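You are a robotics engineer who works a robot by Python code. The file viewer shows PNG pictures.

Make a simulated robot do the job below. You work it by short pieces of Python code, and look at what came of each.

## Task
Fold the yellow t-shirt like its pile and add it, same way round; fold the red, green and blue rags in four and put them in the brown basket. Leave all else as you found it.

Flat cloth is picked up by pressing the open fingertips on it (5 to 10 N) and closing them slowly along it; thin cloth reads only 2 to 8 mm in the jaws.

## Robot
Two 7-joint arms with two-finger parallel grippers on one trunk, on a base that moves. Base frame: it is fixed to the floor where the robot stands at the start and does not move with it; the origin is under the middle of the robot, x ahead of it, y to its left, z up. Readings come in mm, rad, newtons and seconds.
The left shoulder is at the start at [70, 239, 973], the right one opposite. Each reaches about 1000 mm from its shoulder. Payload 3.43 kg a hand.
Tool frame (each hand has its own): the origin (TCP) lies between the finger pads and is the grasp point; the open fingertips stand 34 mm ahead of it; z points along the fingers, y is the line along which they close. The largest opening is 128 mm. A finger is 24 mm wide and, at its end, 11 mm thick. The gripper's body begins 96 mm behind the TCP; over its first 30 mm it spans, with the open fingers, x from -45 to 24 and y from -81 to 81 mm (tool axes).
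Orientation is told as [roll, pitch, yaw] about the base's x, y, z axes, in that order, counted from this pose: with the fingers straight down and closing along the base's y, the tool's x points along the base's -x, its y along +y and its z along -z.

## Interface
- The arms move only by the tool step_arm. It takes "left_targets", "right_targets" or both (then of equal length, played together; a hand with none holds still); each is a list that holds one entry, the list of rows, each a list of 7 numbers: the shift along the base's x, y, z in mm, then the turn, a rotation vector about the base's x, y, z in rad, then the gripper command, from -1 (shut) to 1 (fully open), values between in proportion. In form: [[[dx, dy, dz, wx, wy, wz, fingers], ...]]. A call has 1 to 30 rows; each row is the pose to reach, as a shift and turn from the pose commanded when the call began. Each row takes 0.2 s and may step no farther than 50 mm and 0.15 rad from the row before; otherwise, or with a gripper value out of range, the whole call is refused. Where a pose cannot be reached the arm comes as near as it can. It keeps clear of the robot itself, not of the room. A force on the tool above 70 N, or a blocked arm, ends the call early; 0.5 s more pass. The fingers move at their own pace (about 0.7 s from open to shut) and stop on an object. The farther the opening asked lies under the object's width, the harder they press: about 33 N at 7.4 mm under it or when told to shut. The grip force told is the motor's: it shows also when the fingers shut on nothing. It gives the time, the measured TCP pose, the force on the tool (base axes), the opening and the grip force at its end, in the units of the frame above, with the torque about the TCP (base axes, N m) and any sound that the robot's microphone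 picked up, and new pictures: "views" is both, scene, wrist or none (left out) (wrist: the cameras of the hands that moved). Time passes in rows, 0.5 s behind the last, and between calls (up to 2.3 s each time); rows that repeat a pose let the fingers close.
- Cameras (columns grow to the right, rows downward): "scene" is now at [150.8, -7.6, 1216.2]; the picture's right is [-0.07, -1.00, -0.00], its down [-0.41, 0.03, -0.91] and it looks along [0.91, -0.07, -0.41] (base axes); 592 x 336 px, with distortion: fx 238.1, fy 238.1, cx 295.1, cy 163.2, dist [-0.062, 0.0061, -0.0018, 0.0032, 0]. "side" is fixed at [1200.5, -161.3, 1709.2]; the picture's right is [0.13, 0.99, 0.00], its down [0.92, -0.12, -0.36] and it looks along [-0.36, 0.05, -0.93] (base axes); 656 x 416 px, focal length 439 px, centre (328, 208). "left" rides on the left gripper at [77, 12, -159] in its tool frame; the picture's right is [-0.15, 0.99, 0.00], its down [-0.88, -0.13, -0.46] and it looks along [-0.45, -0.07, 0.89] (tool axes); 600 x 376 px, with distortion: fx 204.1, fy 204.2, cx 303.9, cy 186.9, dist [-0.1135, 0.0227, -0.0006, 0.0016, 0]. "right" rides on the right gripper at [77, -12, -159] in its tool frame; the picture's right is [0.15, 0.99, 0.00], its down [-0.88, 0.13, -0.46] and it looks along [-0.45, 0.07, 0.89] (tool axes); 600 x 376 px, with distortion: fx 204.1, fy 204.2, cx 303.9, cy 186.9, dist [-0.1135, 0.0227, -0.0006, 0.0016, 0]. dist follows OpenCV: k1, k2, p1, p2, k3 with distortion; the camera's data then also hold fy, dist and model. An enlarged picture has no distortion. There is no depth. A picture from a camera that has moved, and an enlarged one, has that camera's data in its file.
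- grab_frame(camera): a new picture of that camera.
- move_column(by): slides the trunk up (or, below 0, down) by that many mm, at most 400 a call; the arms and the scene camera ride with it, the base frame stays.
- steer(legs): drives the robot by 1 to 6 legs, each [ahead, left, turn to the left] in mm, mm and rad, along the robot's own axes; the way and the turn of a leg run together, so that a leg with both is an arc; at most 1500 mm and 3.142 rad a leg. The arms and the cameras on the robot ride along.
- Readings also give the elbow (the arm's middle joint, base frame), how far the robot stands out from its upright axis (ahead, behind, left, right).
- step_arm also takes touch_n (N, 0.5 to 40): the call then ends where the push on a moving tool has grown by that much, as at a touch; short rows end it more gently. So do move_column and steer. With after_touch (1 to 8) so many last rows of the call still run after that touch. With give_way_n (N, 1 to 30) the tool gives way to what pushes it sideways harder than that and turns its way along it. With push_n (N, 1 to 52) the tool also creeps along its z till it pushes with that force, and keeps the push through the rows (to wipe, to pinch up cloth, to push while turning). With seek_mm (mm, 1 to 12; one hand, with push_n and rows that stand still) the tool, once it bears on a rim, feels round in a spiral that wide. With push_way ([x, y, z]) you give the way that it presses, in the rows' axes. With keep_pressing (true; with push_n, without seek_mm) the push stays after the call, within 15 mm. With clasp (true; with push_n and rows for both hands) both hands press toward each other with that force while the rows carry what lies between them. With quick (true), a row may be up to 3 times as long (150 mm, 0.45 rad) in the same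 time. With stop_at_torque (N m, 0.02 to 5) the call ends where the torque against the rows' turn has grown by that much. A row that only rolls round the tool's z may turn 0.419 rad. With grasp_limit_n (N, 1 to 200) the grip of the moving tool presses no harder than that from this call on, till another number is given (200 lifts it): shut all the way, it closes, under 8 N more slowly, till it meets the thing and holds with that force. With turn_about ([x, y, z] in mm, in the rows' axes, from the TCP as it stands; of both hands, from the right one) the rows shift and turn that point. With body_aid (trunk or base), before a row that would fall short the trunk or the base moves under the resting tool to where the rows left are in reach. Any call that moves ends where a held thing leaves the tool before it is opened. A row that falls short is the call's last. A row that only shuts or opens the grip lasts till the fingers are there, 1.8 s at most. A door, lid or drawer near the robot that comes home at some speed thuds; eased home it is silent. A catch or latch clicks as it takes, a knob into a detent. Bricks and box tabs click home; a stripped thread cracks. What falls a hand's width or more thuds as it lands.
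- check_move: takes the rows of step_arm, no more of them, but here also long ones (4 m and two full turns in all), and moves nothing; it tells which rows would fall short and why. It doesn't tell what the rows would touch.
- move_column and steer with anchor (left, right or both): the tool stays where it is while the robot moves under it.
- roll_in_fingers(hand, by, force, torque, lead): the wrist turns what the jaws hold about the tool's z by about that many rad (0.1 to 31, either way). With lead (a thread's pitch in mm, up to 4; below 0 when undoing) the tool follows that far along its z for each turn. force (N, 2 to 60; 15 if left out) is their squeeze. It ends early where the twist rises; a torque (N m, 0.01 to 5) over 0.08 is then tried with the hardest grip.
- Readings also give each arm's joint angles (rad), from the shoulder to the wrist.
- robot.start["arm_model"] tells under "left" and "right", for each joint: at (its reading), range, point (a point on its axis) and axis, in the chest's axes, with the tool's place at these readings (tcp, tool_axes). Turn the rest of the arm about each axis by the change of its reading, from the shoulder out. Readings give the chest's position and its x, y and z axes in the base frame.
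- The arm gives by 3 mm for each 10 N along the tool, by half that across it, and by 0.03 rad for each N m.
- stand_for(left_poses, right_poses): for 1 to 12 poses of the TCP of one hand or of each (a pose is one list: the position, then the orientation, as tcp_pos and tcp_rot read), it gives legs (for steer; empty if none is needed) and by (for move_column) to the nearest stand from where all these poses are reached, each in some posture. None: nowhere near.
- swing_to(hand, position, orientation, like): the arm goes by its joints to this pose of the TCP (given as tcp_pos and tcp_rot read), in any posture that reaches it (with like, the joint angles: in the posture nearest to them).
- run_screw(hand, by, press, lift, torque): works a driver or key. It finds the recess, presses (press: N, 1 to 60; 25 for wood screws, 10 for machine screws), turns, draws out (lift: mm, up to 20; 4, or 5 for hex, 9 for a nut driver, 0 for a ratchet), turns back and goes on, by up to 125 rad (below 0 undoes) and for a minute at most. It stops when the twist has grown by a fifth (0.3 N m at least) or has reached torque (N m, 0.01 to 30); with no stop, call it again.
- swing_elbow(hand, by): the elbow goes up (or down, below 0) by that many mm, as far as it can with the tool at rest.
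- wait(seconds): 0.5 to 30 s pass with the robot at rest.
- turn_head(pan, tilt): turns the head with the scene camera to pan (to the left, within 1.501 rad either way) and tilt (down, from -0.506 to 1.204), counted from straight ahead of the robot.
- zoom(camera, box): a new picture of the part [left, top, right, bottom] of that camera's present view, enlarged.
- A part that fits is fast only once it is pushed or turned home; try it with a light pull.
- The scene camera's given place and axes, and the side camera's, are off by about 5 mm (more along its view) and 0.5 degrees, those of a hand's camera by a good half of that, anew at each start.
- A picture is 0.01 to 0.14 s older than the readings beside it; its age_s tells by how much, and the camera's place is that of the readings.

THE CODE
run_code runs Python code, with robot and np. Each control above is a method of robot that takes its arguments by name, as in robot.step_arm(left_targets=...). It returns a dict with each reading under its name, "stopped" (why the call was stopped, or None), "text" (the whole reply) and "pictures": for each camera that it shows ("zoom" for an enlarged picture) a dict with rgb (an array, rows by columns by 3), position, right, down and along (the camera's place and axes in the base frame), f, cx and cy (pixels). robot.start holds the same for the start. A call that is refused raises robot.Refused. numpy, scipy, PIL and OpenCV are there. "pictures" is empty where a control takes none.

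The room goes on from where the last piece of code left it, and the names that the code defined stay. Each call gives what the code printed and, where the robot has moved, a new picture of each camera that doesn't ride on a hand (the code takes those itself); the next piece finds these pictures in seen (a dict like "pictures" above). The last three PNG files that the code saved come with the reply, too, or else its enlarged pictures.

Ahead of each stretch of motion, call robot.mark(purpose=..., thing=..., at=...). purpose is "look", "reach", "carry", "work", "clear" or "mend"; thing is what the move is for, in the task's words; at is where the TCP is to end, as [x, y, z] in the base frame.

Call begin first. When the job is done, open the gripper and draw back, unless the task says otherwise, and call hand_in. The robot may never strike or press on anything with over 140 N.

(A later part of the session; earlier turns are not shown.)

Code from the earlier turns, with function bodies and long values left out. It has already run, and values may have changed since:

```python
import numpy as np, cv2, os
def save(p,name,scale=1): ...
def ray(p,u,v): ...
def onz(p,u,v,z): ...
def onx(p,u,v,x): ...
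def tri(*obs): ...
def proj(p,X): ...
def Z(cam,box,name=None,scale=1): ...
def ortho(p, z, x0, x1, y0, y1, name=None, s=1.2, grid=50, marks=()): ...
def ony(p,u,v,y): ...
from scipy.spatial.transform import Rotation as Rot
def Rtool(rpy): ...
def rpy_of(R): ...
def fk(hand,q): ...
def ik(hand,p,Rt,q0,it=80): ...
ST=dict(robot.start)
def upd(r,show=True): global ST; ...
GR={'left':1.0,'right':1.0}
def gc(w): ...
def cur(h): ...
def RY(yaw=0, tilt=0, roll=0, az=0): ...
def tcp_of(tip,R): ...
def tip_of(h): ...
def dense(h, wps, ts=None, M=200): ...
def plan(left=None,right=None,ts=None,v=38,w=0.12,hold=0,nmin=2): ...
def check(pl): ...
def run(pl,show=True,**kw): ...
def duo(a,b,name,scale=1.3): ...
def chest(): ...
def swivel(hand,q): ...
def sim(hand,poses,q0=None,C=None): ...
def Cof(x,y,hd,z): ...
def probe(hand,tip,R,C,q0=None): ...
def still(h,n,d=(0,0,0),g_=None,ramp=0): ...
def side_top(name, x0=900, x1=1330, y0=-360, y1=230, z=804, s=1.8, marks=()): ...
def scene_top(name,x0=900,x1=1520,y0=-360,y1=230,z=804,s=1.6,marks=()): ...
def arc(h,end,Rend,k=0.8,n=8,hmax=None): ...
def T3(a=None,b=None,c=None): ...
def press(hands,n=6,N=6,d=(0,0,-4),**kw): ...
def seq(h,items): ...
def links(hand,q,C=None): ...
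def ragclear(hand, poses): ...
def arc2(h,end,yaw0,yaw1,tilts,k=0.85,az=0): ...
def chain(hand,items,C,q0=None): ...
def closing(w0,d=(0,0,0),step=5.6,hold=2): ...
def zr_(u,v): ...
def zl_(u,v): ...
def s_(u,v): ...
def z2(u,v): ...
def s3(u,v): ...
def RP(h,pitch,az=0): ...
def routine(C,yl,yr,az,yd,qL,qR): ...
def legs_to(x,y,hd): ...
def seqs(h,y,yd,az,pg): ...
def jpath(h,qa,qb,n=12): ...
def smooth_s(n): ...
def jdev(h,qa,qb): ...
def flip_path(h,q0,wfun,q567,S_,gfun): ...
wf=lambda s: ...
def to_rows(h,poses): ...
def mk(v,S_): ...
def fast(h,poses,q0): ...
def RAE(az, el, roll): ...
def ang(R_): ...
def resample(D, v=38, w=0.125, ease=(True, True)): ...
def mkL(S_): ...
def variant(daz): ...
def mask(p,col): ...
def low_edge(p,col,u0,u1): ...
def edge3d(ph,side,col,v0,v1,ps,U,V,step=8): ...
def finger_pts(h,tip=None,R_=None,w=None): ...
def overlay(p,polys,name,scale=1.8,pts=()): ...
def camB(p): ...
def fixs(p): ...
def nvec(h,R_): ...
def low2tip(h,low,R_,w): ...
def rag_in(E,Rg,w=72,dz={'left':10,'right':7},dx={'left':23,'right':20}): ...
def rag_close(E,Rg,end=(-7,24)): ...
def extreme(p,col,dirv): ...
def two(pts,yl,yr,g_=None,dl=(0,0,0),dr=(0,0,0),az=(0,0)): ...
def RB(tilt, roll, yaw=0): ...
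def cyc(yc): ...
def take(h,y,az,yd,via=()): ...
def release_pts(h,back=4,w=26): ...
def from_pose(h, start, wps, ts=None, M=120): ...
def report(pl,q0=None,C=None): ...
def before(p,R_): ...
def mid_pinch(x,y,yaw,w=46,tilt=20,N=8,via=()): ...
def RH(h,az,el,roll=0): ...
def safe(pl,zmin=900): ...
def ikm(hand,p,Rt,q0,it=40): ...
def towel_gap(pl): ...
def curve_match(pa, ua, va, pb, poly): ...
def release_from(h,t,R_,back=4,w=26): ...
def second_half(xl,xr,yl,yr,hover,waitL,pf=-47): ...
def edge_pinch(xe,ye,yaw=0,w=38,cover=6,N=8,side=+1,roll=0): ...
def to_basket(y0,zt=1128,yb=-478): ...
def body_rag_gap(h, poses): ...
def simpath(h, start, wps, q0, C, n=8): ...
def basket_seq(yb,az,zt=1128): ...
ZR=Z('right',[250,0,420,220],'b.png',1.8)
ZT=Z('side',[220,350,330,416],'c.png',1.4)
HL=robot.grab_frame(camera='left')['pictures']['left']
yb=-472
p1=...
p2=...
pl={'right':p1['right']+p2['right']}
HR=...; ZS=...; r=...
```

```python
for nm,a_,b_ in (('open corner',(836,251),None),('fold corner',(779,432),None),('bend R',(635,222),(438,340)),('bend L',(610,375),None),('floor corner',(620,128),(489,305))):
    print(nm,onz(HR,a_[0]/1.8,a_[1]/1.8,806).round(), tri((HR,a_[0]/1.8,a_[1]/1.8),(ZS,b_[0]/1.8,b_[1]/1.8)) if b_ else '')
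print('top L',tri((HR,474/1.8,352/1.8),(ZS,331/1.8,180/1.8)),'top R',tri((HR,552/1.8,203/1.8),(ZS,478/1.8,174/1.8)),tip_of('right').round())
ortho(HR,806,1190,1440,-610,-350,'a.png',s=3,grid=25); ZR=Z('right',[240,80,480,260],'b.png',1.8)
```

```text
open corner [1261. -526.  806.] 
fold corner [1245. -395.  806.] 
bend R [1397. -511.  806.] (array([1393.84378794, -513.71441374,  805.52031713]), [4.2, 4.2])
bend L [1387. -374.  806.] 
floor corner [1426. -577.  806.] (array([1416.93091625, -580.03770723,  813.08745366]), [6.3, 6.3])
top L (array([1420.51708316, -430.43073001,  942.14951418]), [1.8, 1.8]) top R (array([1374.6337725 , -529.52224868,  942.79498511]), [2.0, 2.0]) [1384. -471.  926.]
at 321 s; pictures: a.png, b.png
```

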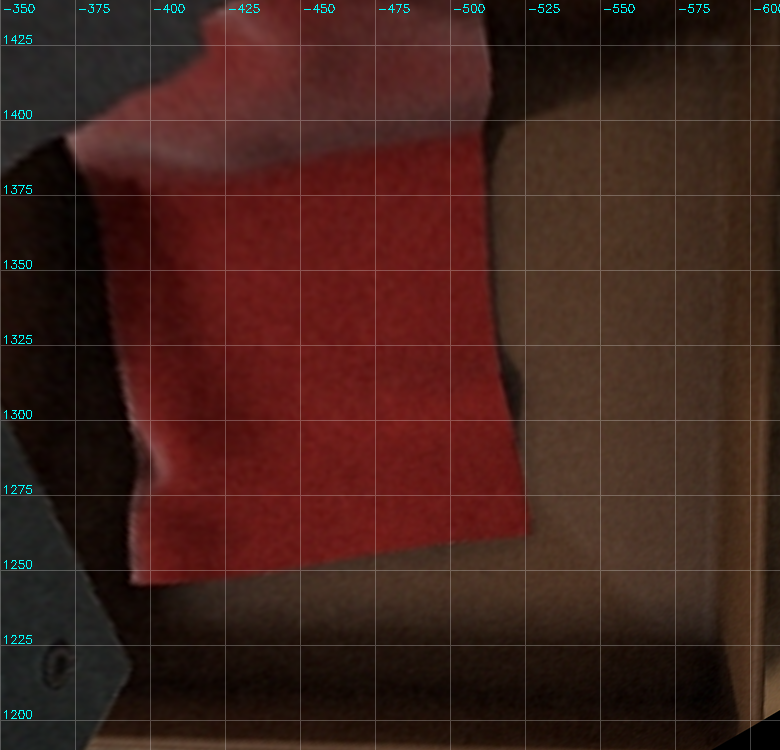

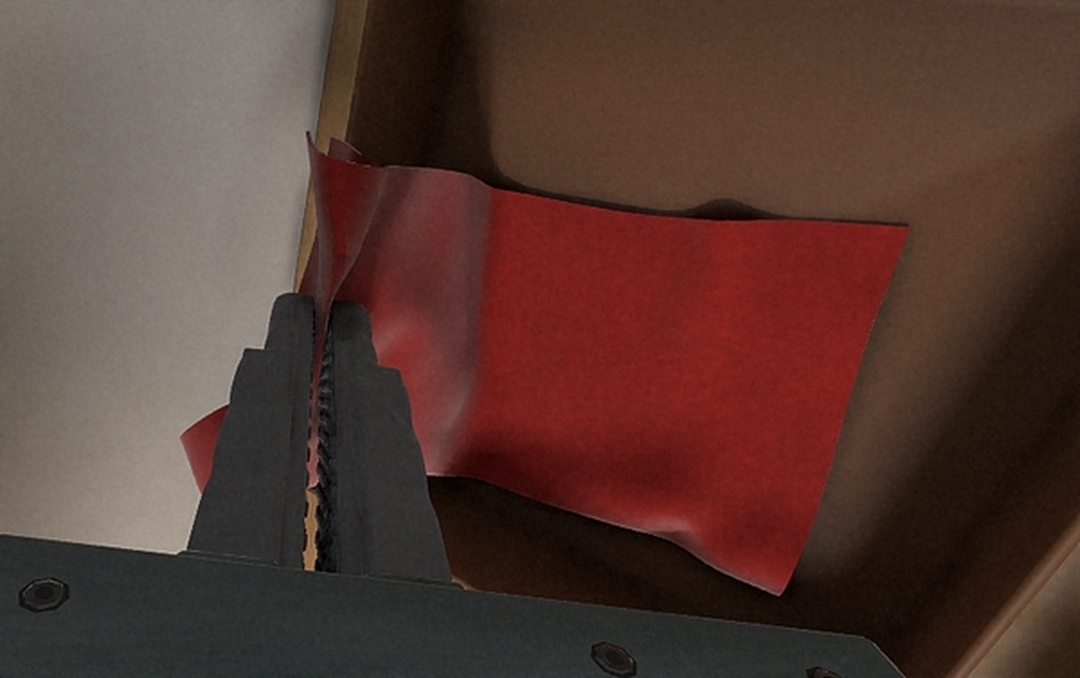

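```python
def basket_finish(foot,yaw,zf=819):
    t=tip_of('right'); f=np.array([*foot,zf],float); ax=np.array([np.cos(np.radians(yaw-90)),np.sin(np.radians(yaw-90)),0])
    p1=plan(right=[((t[0]-3,t[1]+0.5*(f[1]-t[1])+3,t[2]-0.32*(t[2]-zf)),RB(0,36,89+(yaw-89)*0.5),None),((f[0]+0.52*(t[0]-f[0]),f[1]+3,zf+0.3*(t[2]-zf)),RB(0,31,yaw),None),(f,RB(0,26,yaw),None)],ts=[0.28,0.64,1],v=14)
    R_=RB(0,26,yaw); up=np.array([0,0,1.])
    rel=[(f-ax*3+up*1,R_,8),(f-ax*9+up*4,R_,18),(f-ax*17+up*8,R_,27),(f-ax*24+up*16,R_,32)]
    p2=resample({'right':from_pose('right',rel[-1],[(f-ax*30+up*50,RB(0,29,yaw),36),(f-ax*28+up*105+[0,25,0],RB(0,36,92),44)],ts=[0.35,1])},v=22,ease=(False,True))
    return p1,{'right':seq('right',rel)+p2['right']}
p1,p2=basket_finish((1296,-466),99)
pl={'right':p1['right']+p2['right']}; report(pl); r=check(pl); print(towel_gap(pl),body_rag_gap('right',pl['right']))
def pile_gap(poses):
    g_=1e3
    for p,R_,_ in poses:
        for X in [p+R_@[a,b,c_] for a in(-45,24) for b in(-81,81) for c_ in(-96,-130)]+[p+R_@[97,0,-159]]:
            g_=min(g_,np.linalg.norm(np.maximum(0,np.maximum(np.array([980,-540,0])-X,X-[1160,-313,885]))))
    return round(g_)
print('pile',pile_gap(pl['right']))
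if 'every row' in r['text'] and safe(pl,960) and towel_gap(pl)>12 and pile_gap(pl['right'])>8:
    run(p1,show=False); ZR=Z('right',[200,60,440,260],'b.png',1.6)
    robot.mark(purpose='clear',thing='red rag',at=[1250,-445,950]); r=run(p2)
    HR=robot.grab_frame(camera='right')['pictures']['right']; save(HR,'a.png',1.8); ZS=fixs(Z('scene',[270,80,380,160],'c.png',1.8))
```

```text
right 23 err 0 elbow z 1034 1077 y -520 -417 end [ 785. -520. 1077.] [ 1.81  0.73 -1.58  1.33  1.54 -1.15 -1.28]
23 rows; every row is in reach
43 48
pile 15
t 327.3 stopped: None
  left [1199.6, 185.2, 1008.2] [0.836, 0.0, -1.593] F [-1.6, -0.7, -1.8] w 40.5 g 0.1 elb [985.0, 526.0, 1193.0] q [2.367, 0.904, -1.991, 2.29, 1.23, -1.459, 0.065]
  right [1248.0, -446.4, 951.3] [-0.63, 0.002, 1.609] F [-1.0, 0.0, -0.5] w 44.5 g 0.0 elb [780.0, -523.0, 1082.0] q [1.829, 0.74, -1.611, 1.349, 1.546, -1.136, -1.269]
   right joints allow a turn about the tool's z of: [4.189, -1.745] | robot x, y, heading: [551.0, 77.9, -0.3] | stands out: [870.0, 300.0, 640.0, 580.0] | chest position: [554.8, 75.9, 996.3]
at 327 s; pictures: scene, side, b.png, a.png, c.png
```

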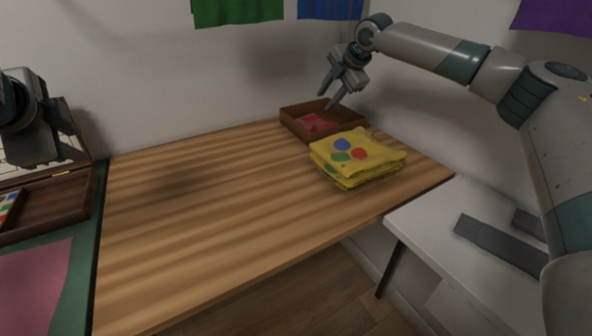

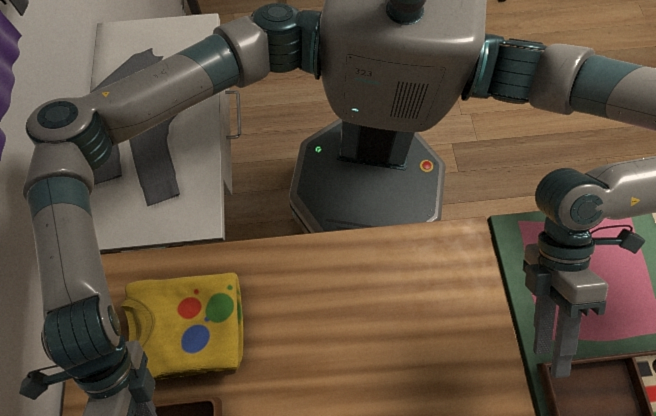

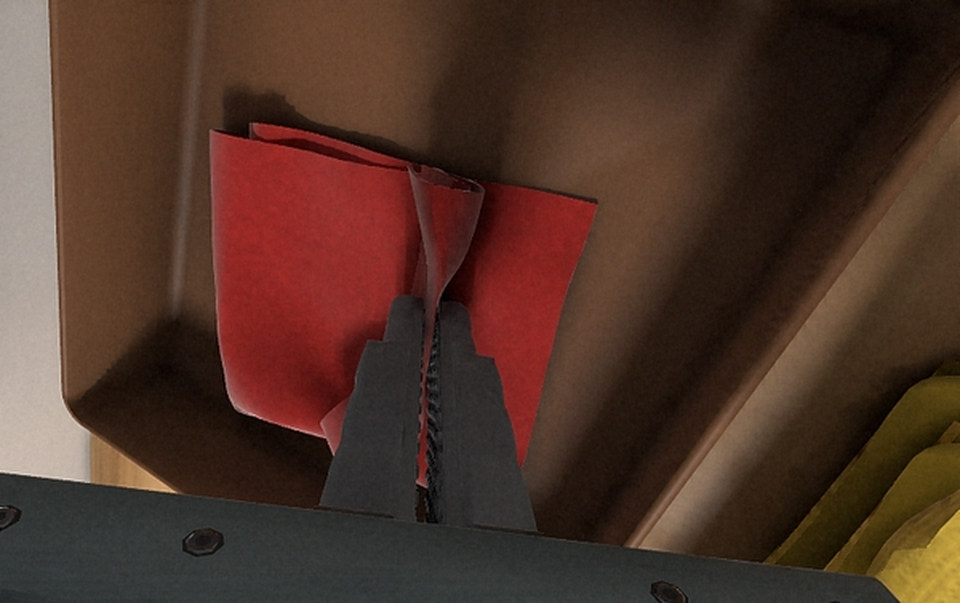

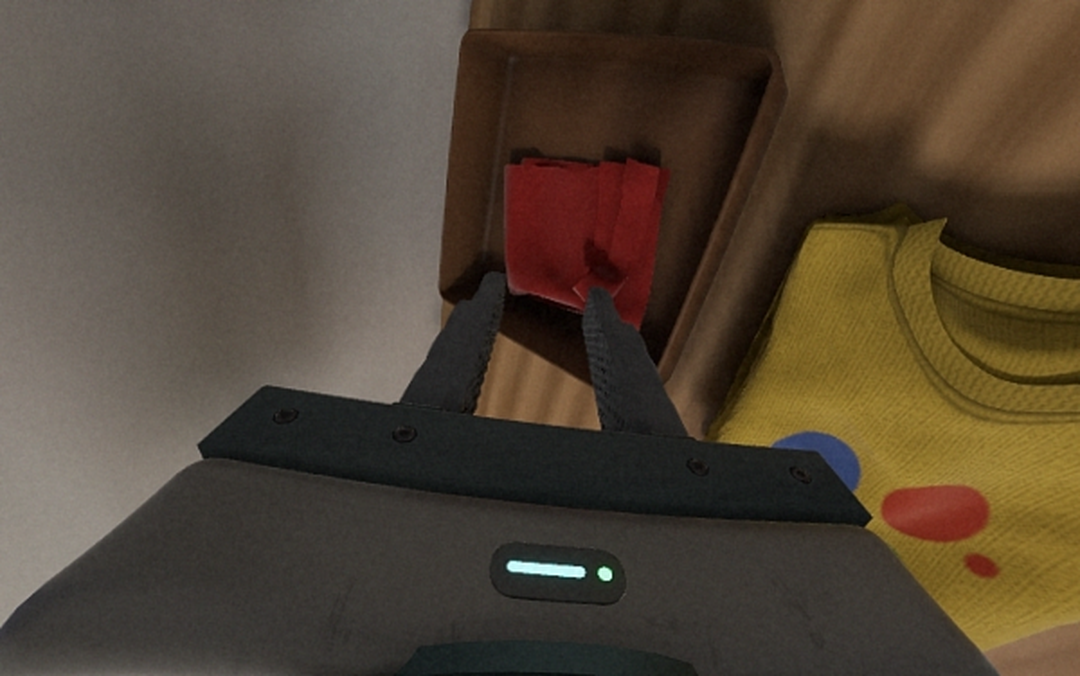

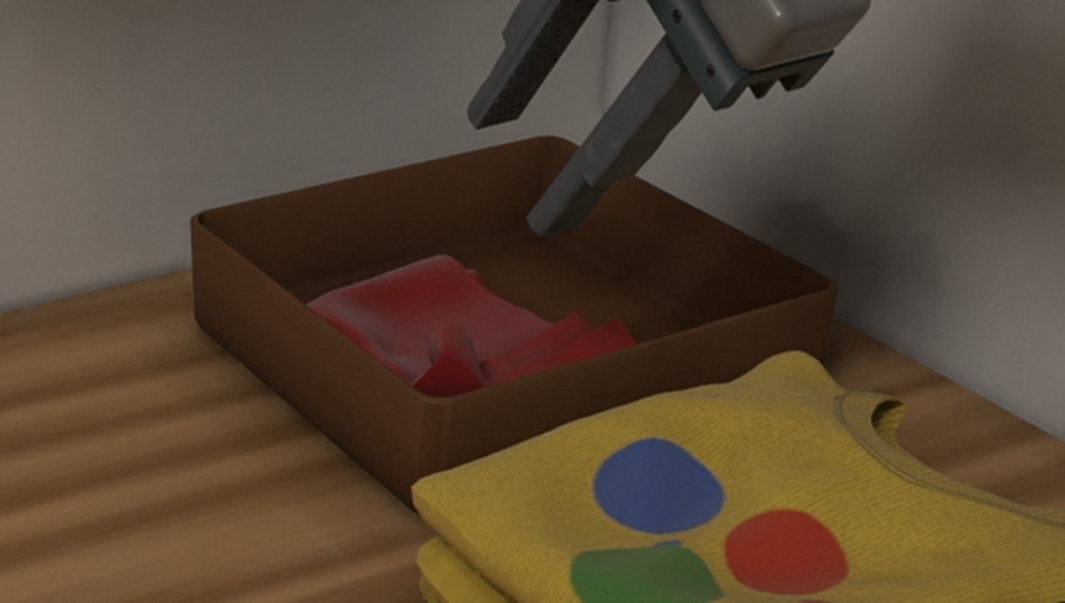

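```python
ZR=Z('right',[265,70,395,195],'a.png',2); ZS=fixs(Z('scene',[288,108,336,140],'c.png',1.8)); ortho(ZR,810,1220,1430,-560,-360,'b.png',s=4,grid=25)
```

```text
at 327 s; pictures: a.png, c.png, b.png
```

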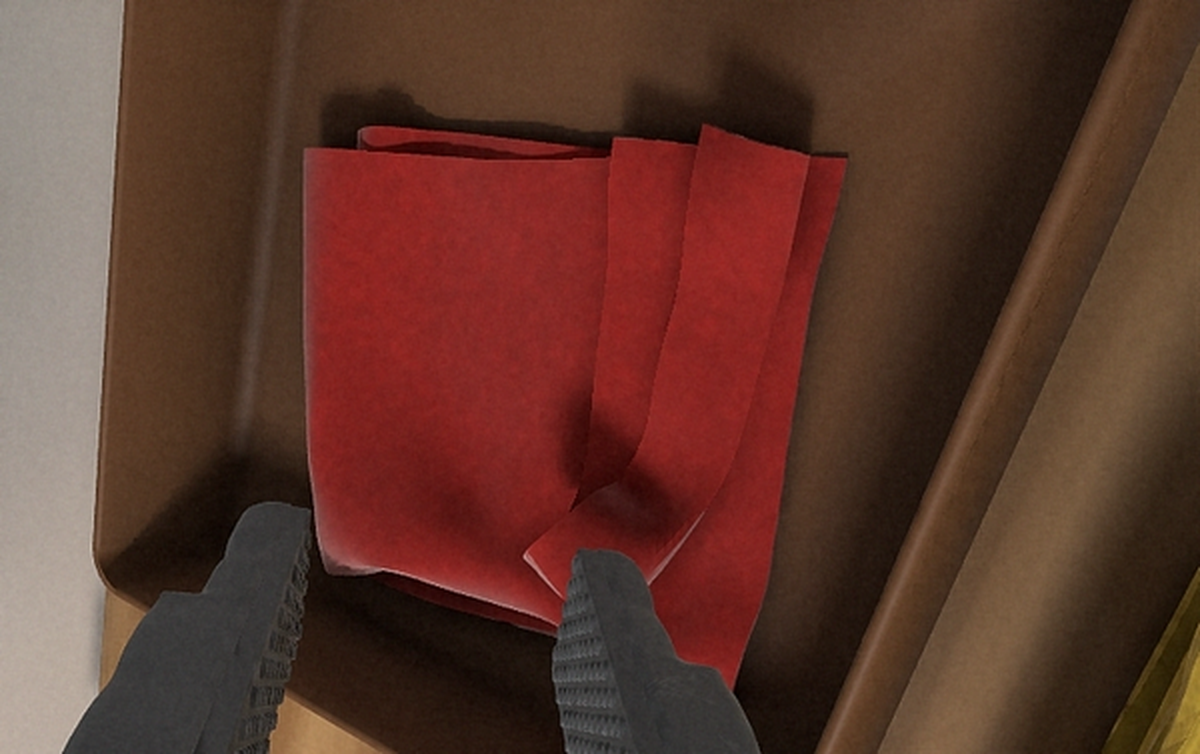

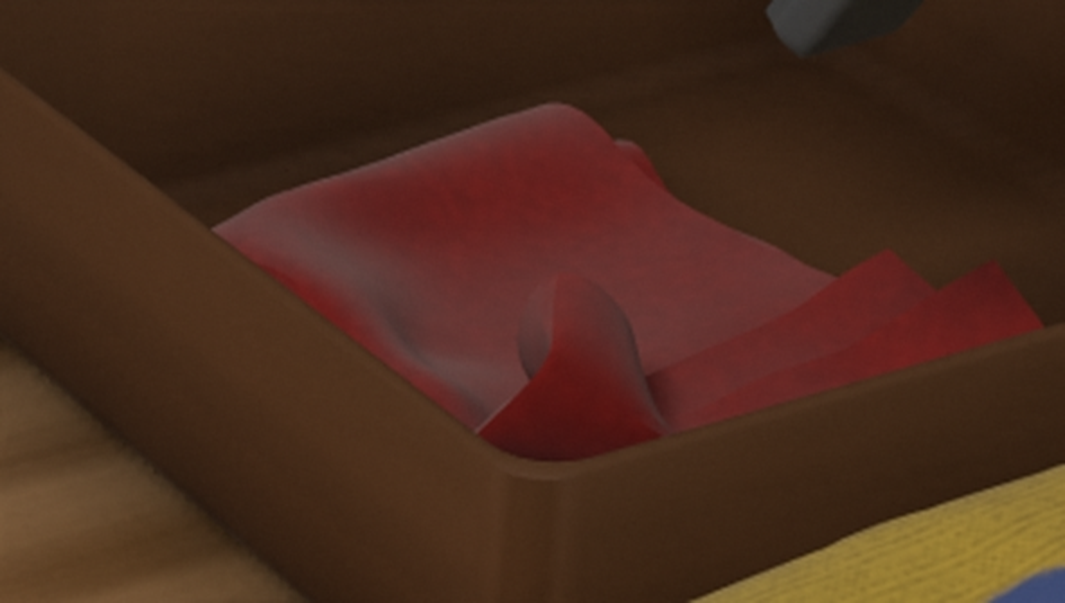

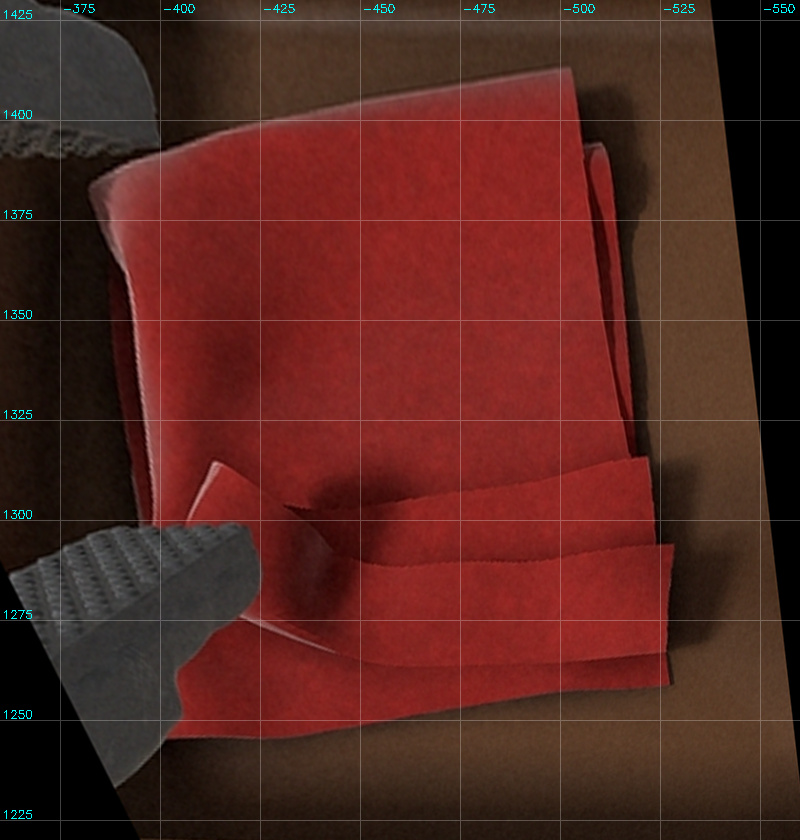

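```python
for nm,a_,b_ in (('outer lip corner',(613,139),(890,250)),('inner lip corner',(703,124),(997,262)),('standing corner',(525,555),(563,272)),('top layer edge',(590,157),(815,268)),('fold right end',(304,150),(560,103))):
    print(nm,tri((ZR,a_[0]/2,a_[1]/2),(ZS,b_[0]/1.8,b_[1]/1.8)))
lip=np.array([(890,250),(830,280),(760,330),(700,355),(648,376)])/1.8
for a_ in ((608,220),(600,300),(592,400)): print('outer lip edge',curve_match(ZR,a_[0]/2,a_[1]/2,ZS,lip))
lip=np.array([(997,262),(935,295),(850,340),(770,375),(700,410)])/1.8
for a_ in ((688,200),(672,300),(650,410)): print('inner lip edge',curve_match(ZR,a_[0]/2,a_[1]/2,ZS,lip))
print('fingertips in scene',[proj(ZS,f.mean(0)).round()*1.8 for f in finger_pts('right')])
```

```text
outer lip corner (array([1309.05399087, -522.65882681,  818.66840002]), [2.1, 2.1])
inner lip corner (array([1285.01492285, -529.42713327,  824.54353901]), [2.3, 2.3])
standing corner (array([1292.7462197 , -430.10577269,  845.18180238]), [2.5, 2.5])
top layer edge (array([1321.104255  , -516.33530922,  809.8138364 ]), [0.1, 0.1])
fold right end (array([1399.7092528 , -504.36557547,  820.37816987]), [3.2, 3.2])
outer lip edge (array([1314., -503.,  807.]), np.float64(0.1))
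outer lip edge (array([1312., -484.,  804.]), np.float64(0.3))
outer lip edge (array([1305., -461.,  810.]), np.float64(6.7))
inner lip edge (array([1291., -512.,  813.]), np.float64(0.2))
inner lip edge (array([1290., -490.,  811.]), np.float64(0.3))
inner lip edge (array([1289., -463.,  808.]), np.float64(3.8))
fingertips in scene [array([804.6,  19.8]), array([ 657. , -244.8])]
at 327 s; pictures: none, as the robot has not moved
```

```python
robot.mark(purpose='work',thing='red rag',at=[1324,-468,845])
Rs=RB(25,0,7)
pl=plan(right=[((1305,-458,900),RB(16,22,48),60),((1338,-468,850),Rs,66),((1338,-468,821),Rs,66)],ts=[0.42,0.85,1],v=24); report(pl); r=check(pl); print(towel_gap(pl),body_rag_gap('right',pl['right']),pile_gap(pl['right']))
if 'every row' in r['text'] and towel_gap(pl)>12 and body_rag_gap('right',pl['right'])>8:
    run(pl,show=False); ZR=Z('right',[170,40,440,250],'a.png',1.6)
    r=press(['right'],n=6,N=3,d=(0,0,-4)); print(tip_of('right').round(1))
    ZR=Z('right',[170,40,440,250],'b.png',1.6)
```

```text
right 16 err 0 elbow z 1037 1085 y -517 -416 end [ 893. -423. 1037.] [ 1.67  0.4  -1.6   0.62  1.71 -1.22 -0.21]
16 rows; every row is in reach
40 56 71
t 332.8 stopped: None
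  left [1199.6, 185.7, 1008.1] [0.836, 0.0, -1.593] F [-2.2, -0.9, -1.8] w 40.5 g 0.1 elb [985.0, 526.0, 1193.0] q [2.367, 0.904, -1.991, 2.292, 1.23, -1.459, 0.065]
  right [1323.6, -469.3, 845.4] [-0.005, -0.436, 0.122] F [-0.3, -0.1, 0.4] w 65.6 g 0.0 elb [886.0, -433.0, 1036.0] q [1.67, 0.429, -1.604, 0.689, 1.689, -1.21, -0.173]
   right joints allow a turn about the tool's z of: [3.142, -2.793] | robot x, y, heading: [551.0, 77.9, -0.3] | stands out: [940.0, 300.0, 640.0, 450.0] | chest position: [555.3, 76.2, 996.3]
[1337.9 -467.7  814.6]
at 333 s; pictures: scene, side, a.png, b.png
```

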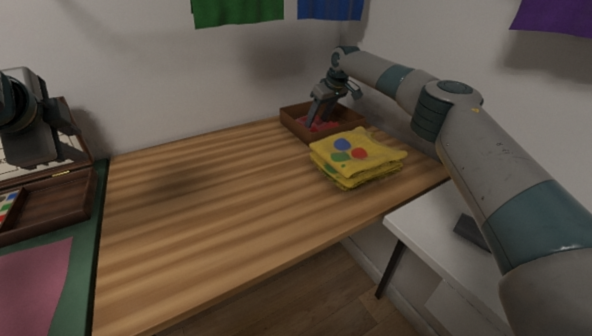

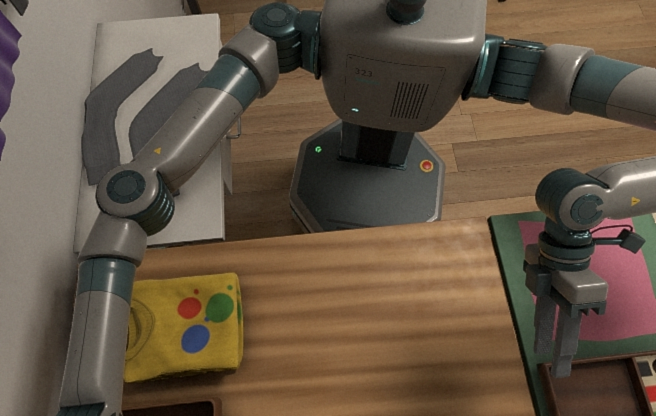

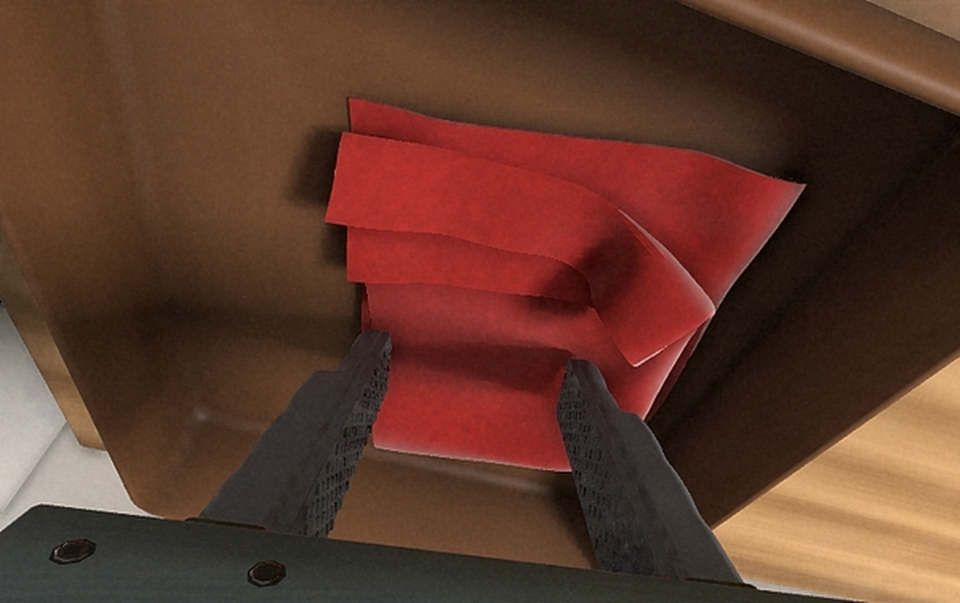

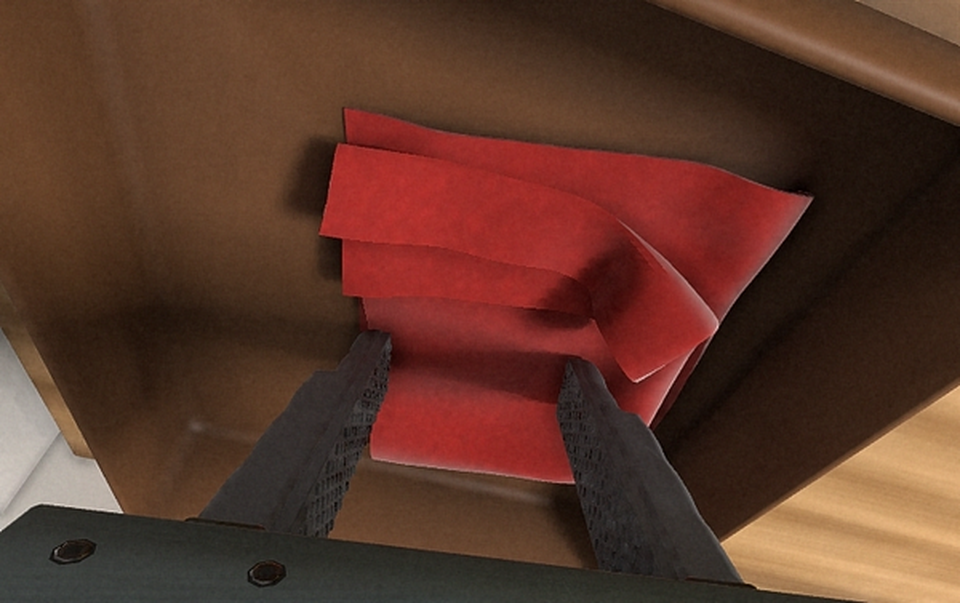

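```python
ax=np.array([np.cos(np.radians(7)),np.sin(np.radians(7)),0]); s0=np.array([1338,-462,813.])
pl=plan(right=[(s0-ax*10,Rs,64),(s0-ax*45,Rs,64),(s0-ax*74+[0,0,2],Rs,64),(s0-ax*84+[0,0,22],Rs,64),(s0-ax*70+[0,6,90],Rs,64)],ts=[0.1,0.36,0.6,0.75,1],v=12); report(pl); r=check(pl); print(towel_gap(pl),pile_gap(pl['right']))
if 'every row' in r['text'] and towel_gap(pl)>12:
    r=run(pl); ZR=Z('right',[200,40,420,220],'a.png',1.8); ZS=fixs(Z('scene',[285,100,345,145],'c.png',1.8)); ortho(ZR,808,1200,1430,-560,-360,'b.png',s=3.4,grid=25)
```

```text
right 17 err 0 elbow z 1033 1082 y -510 -431 end [ 824. -489. 1083.] [ 1.81  0.62 -1.61  1.04  1.69 -1.32  0.01]
17 rows; every row is in reach
55 43
t 336.7 stopped: None
  left [1199.5, 185.4, 1008.1] [0.836, 0.0, -1.593] F [-2.6, -0.5, -1.5] w 40.5 g 0.0 elb [985.0, 526.0, 1193.0] q [2.367, 0.904, -1.991, 2.292, 1.23, -1.459, 0.065]
  right [1254.2, -466.2, 932.9] [0.002, -0.436, 0.12] F [-0.2, -0.1, -0.1] w 62.6 g 0.0 elb [820.0, -493.0, 1081.0] q [1.803, 0.628, -1.587, 1.065, 1.669, -1.328, 0.024]
   right joints allow a turn about the tool's z of: [2.967, -2.967] | robot x, y, heading: [551.0, 77.9, -0.3] | stands out: [870.0, 300.0, 640.0, 540.0] | chest position: [555.0, 76.0, 996.5]
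at 337 s; pictures: scene, side, a.png, c.png, b.png
```

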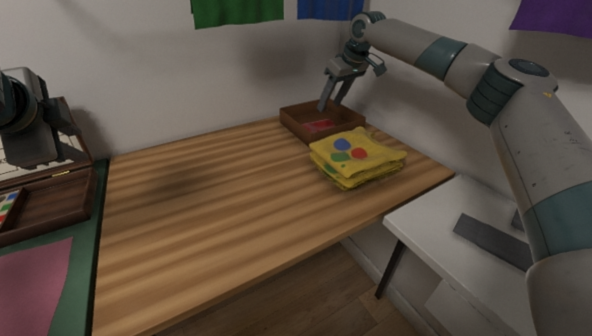

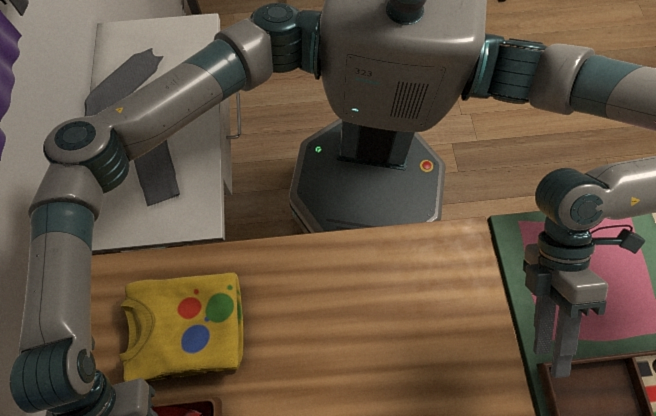

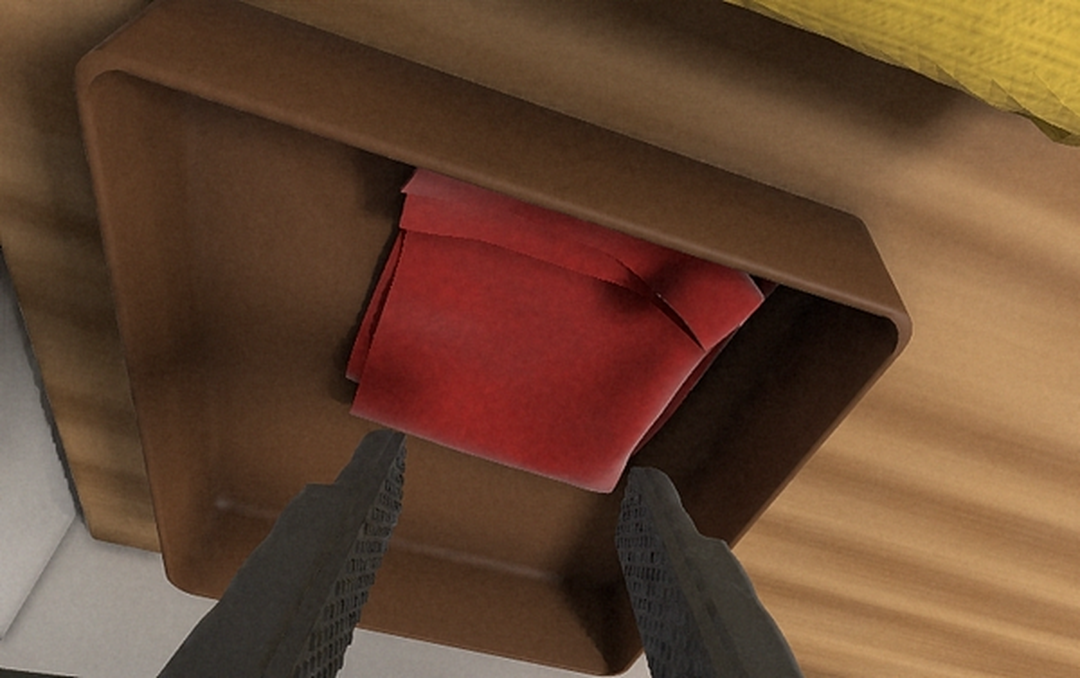

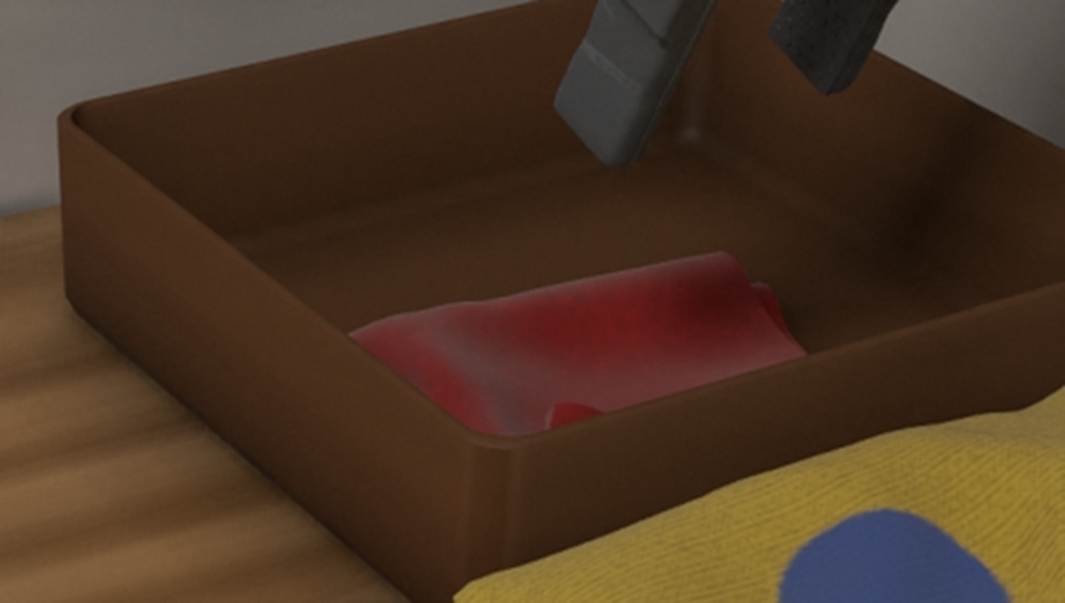

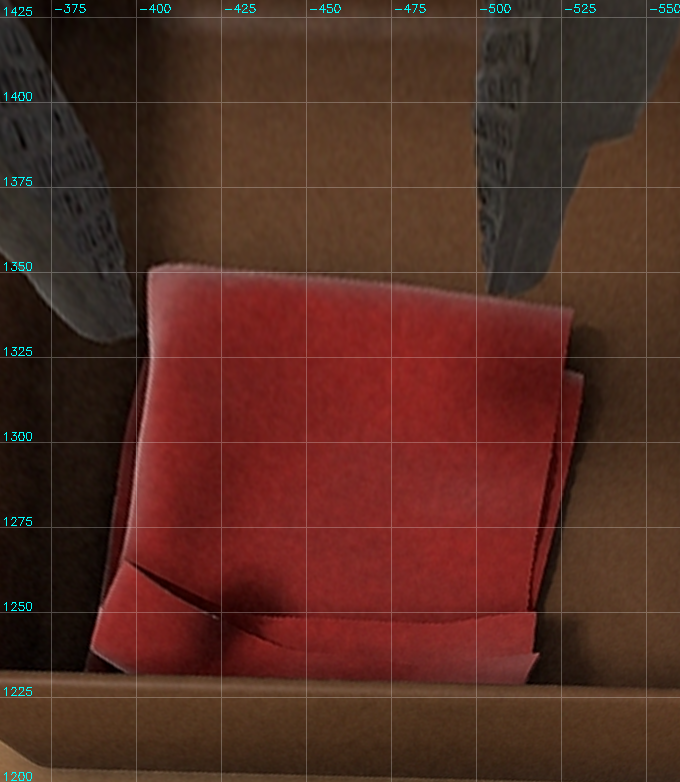

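```python
robot.mark(purpose='mend',thing='red rag',at=[1290,-452,840])
RLn=RY(100,36,az=-80)
pl=plan(right=[((1280,-465,895),RY(55,28,az=-40),50),((1292,-470,850),RLn,40)],v=24); report(pl); r=check(pl); print(towel_gap(pl),body_rag_gap('right',pl['right']),pile_gap(pl['right']))
o=sim('right',pl['right'])
for tp in ((1292,-470,812),(1362,-470,812),(1340,-505,812)): print(probe('right',tp,RLn,chest(),o[-1][0]), probe('right',tp,RY(110,40,az=-70),chest(),o[-1][0])[:3])
```

```text
right 19 err 0 elbow z 1079 1105 y -486 -350 end [ 929. -351. 1080.] [ 1.79  0.2  -1.96  0.76  1.34 -1.53 -1.51]
19 rows; every row is in reach
58 36 55
(array([ 1.75,  0.21, -1.97,  0.79,  1.32, -1.49, -1.47]), 0, np.float64(0.0), array([ 930., -355., 1060.])) (array([ 1.79,  0.3 , -2.01,  1.03,  1.24, -1.41, -1.45]), 0, np.float64(0.0))
(array([ 1.63, -0.07, -2.01,  0.12,  1.42, -1.39, -1.81]), 30, np.float64(0.02), array([ 963., -274., 1026.])) (array([ 1.63, -0.05, -1.96,  0.17,  1.31, -1.29, -1.91]), 0, np.float64(0.0))
(array([ 1.65,  0.03, -1.97,  0.26,  1.36, -1.39, -1.78]), 18, np.float64(0.01), array([ 969., -250., 1006.])) (array([ 1.7 ,  0.15, -1.98,  0.56,  1.28, -1.31, -1.73]), 0, np.float64(0.0))
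at 337 s; pictures: scene, side
```

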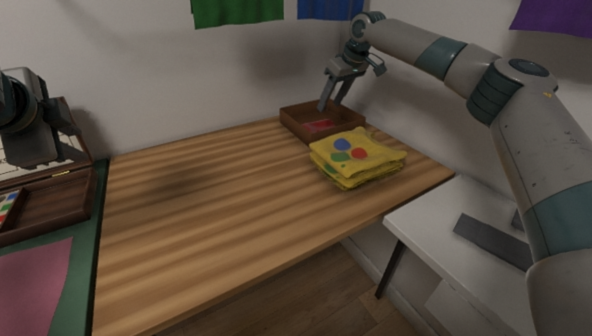

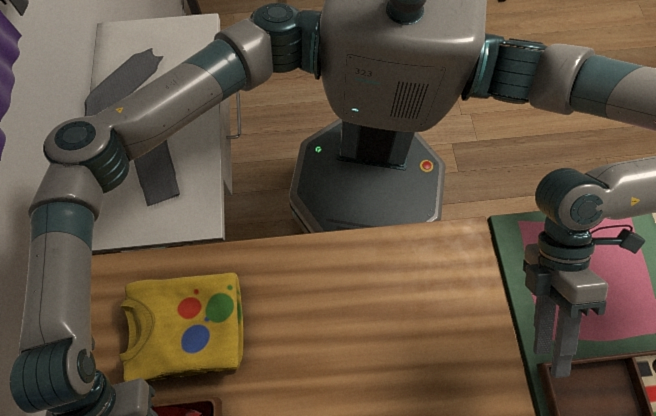

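```python
RLn=RY(110,40,az=-70)
pl=plan(right=[((1280,-466,895),RY(58,31,az=-35),46),((1288,-468,848),RLn,30)],v=24); report(pl); r=check(pl); print(towel_gap(pl),body_rag_gap('right',pl['right']),pile_gap(pl['right']))
if 'every row' in r['text'] and towel_gap(pl)>12:
    r=run(pl); ZR=Z('right',[190,50,430,240],'a.png',1.8); ortho(ZR,808,1190,1400,-560,-360,'b.png',s=3.4,grid=25); ZT=Z('side',[130,380,240,416],'c.png',1.6)
```

```text
right 20 err 0 elbow z 1080 1105 y -487 -389 end [ 904. -390. 1094.] [ 1.84  0.31 -2.    1.04  1.26 -1.45 -1.47]
20 rows; every row is in reach
58 66 36
t 341.2 stopped: None
  left [1199.7, 186.0, 1008.0] [0.836, 0.0, -1.593] F [-2.4, -1.2, -1.4] w 40.5 g 0.1 elb [985.0, 526.0, 1194.0] q [2.365, 0.904, -1.993, 2.293, 1.229, -1.459, 0.066]
  right [1280.3, -447.2, 874.2] [0.005, 0.696, 1.923] F [-0.3, 0.2, 1.7] w 30.6 g 0.0 elb [901.0, -394.0, 1098.0] q [1.847, 0.319, -1.995, 1.068, 1.26, -1.461, -1.463]
   right joints allow a turn about the tool's z of: [5.411, -1.571] | robot x, y, heading: [551.0, 77.9, -0.3] | stands out: [890.0, 300.0, 640.0, 430.0] | chest position: [555.4, 76.5, 997.4]
at 341 s; pictures: scene, side, a.png, b.png, c.png
```

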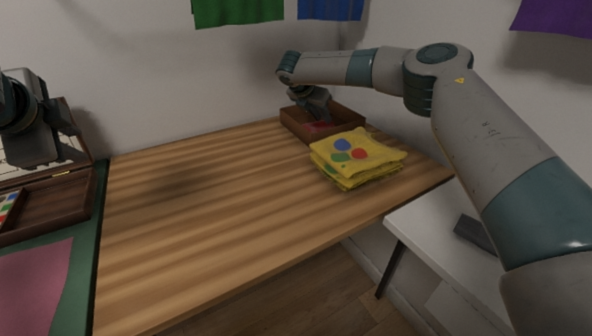

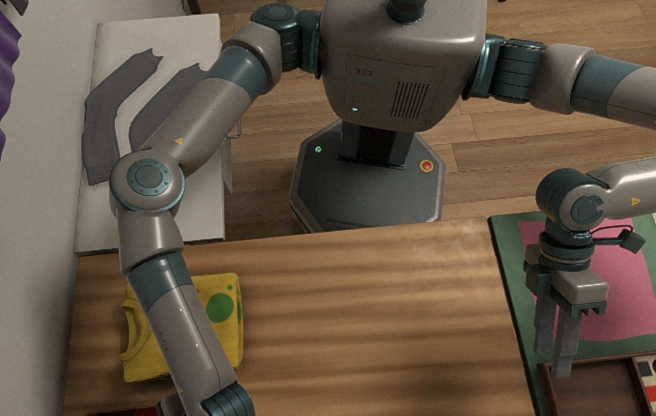

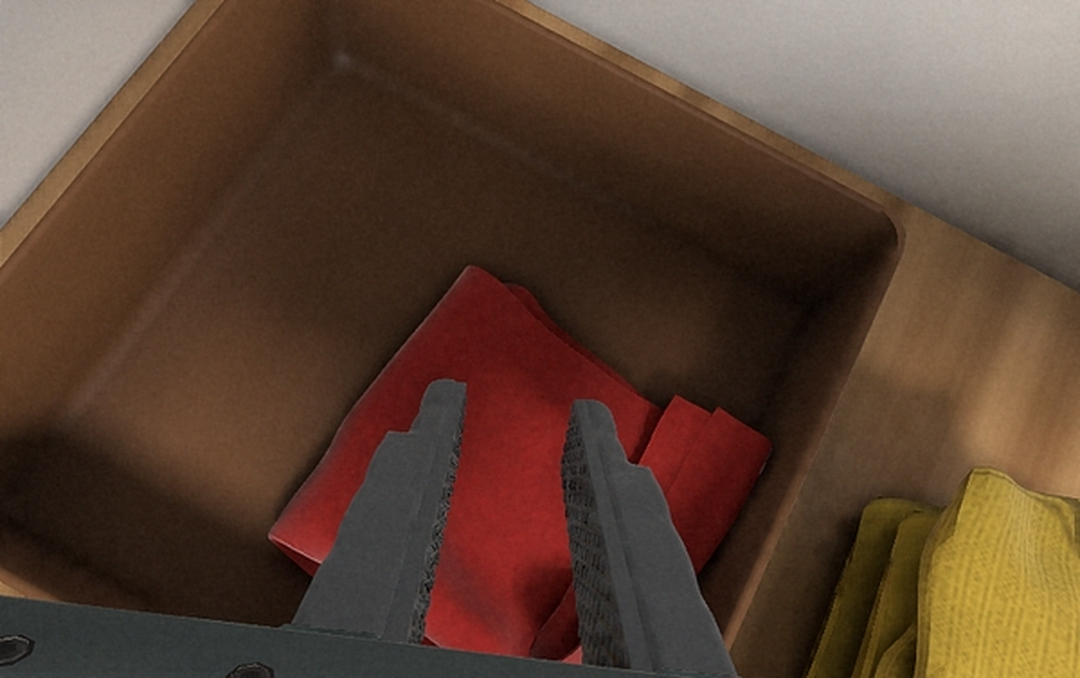

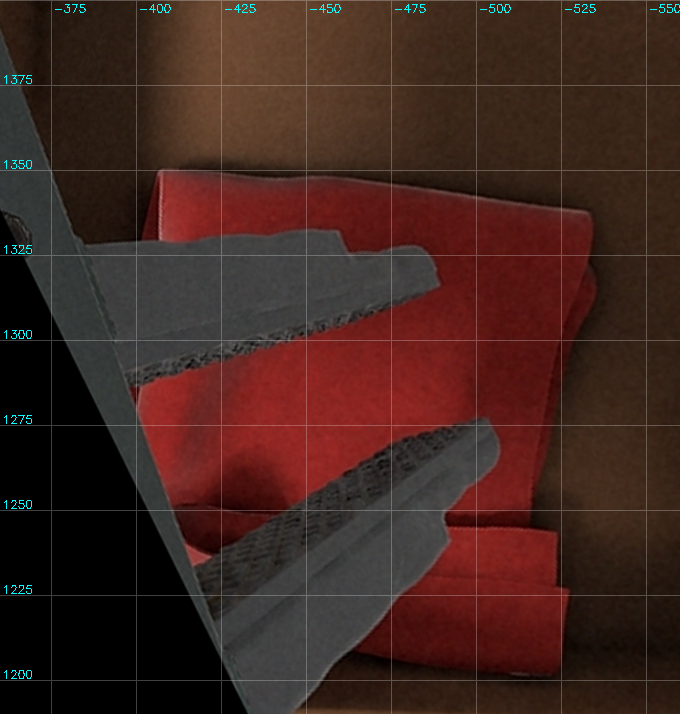

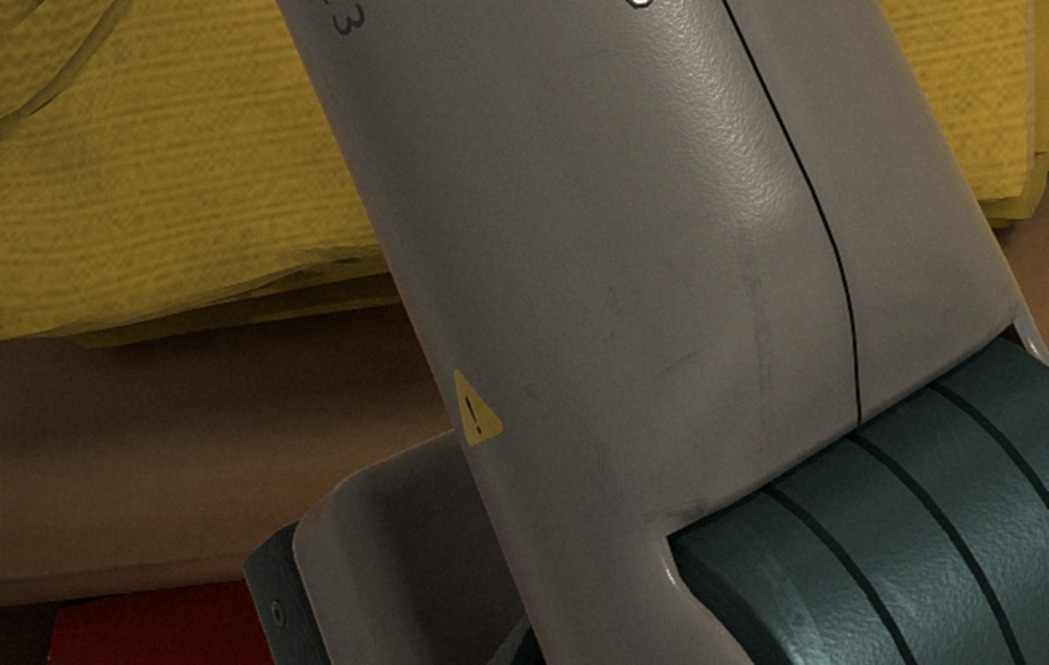

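```python
pl=plan(right=[((1290,-472,816),RLn,30)],v=14); print(pile_gap(pl['right'])); run(pl,show=False)
r=press(['right'],n=6,N=4,d=(0,0,-3)); print(tip_of('right').round(1))
if ST['right_contact_force'][2]>3.2:
    p0_,R0_=cur('right'); t=tip_of('right'); S_=smooth_s(9); rows=[]
    for s in S_:
        Rz_=Rot.from_euler('z',9*s,degrees=True); tp=t+np.array([60,-4,0])*s
        rows.append([*map(float,tcp_of(tp,Rz_.as_matrix()@R0_)-p0_),*map(float,Rz_.as_rotvec()),GR['right']])
    r=upd(robot.step_arm(right_targets=[rows],push_n=3.5,push_way=[0,0,-1])); print(tip_of('right').round(1))
ZR=Z('right',[190,50,460,260],'a.png',1.8); ortho(ZR,808,1190,1440,-560,-360,'b.png',s=3,grid=25)
```

```text
14
t 343.9 stopped: None
  left [1199.6, 186.1, 1008.0] [0.836, -0.002, -1.593] F [-2.3, -1.2, -1.5] w 40.5 g 0.0 elb [985.0, 526.0, 1194.0] q [2.365, 0.904, -1.991, 2.292, 1.23, -1.459, 0.066]
  right [1282.9, -451.2, 841.6] [0.004, 0.698, 1.923] F [-0.2, -0.2, 4.5] w 30.6 g 0.1 elb [905.0, -393.0, 1083.0] q [1.813, 0.314, -2.032, 1.059, 1.255, -1.412, -1.435]
   right joints allow a turn about the tool's z of: [5.411, -1.571] | robot x, y, heading: [551.0, 77.9, -0.3] | stands out: [900.0, 300.0, 640.0, 430.0] | chest position: [555.1, 76.7, 996.9]
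[1290.3 -471.8  815.6]
t 346.2 stopped: None
  left [1199.5, 186.2, 1008.1] [0.836, -0.002, -1.593] F [-2.5, -1.0, -1.7] w 40.5 g 0.1 elb [985.0, 526.0, 1194.0] q [2.367, 0.904, -1.991, 2.292, 1.23, -1.459, 0.066]
  right [1339.8, -455.8, 841.6] [-0.002, 0.702, 2.077] F [-1.5, 0.0, 4.3] w 30.6 g 0.9 elb [927.0, -362.0, 1059.0] q [1.747, 0.229, -1.981, 0.801, 1.251, -1.269, -1.709]
   right joints allow a turn about the tool's z of: [4.887, -1.222] | robot x, y, heading: [551.0, 77.9, -0.3] | stands out: [950.0, 300.0, 640.0, 390.0] | chest position: [555.0, 76.8, 996.9]
[1350.5 -475.   815.6]
at 346 s; pictures: scene, side, a.png, b.png
```

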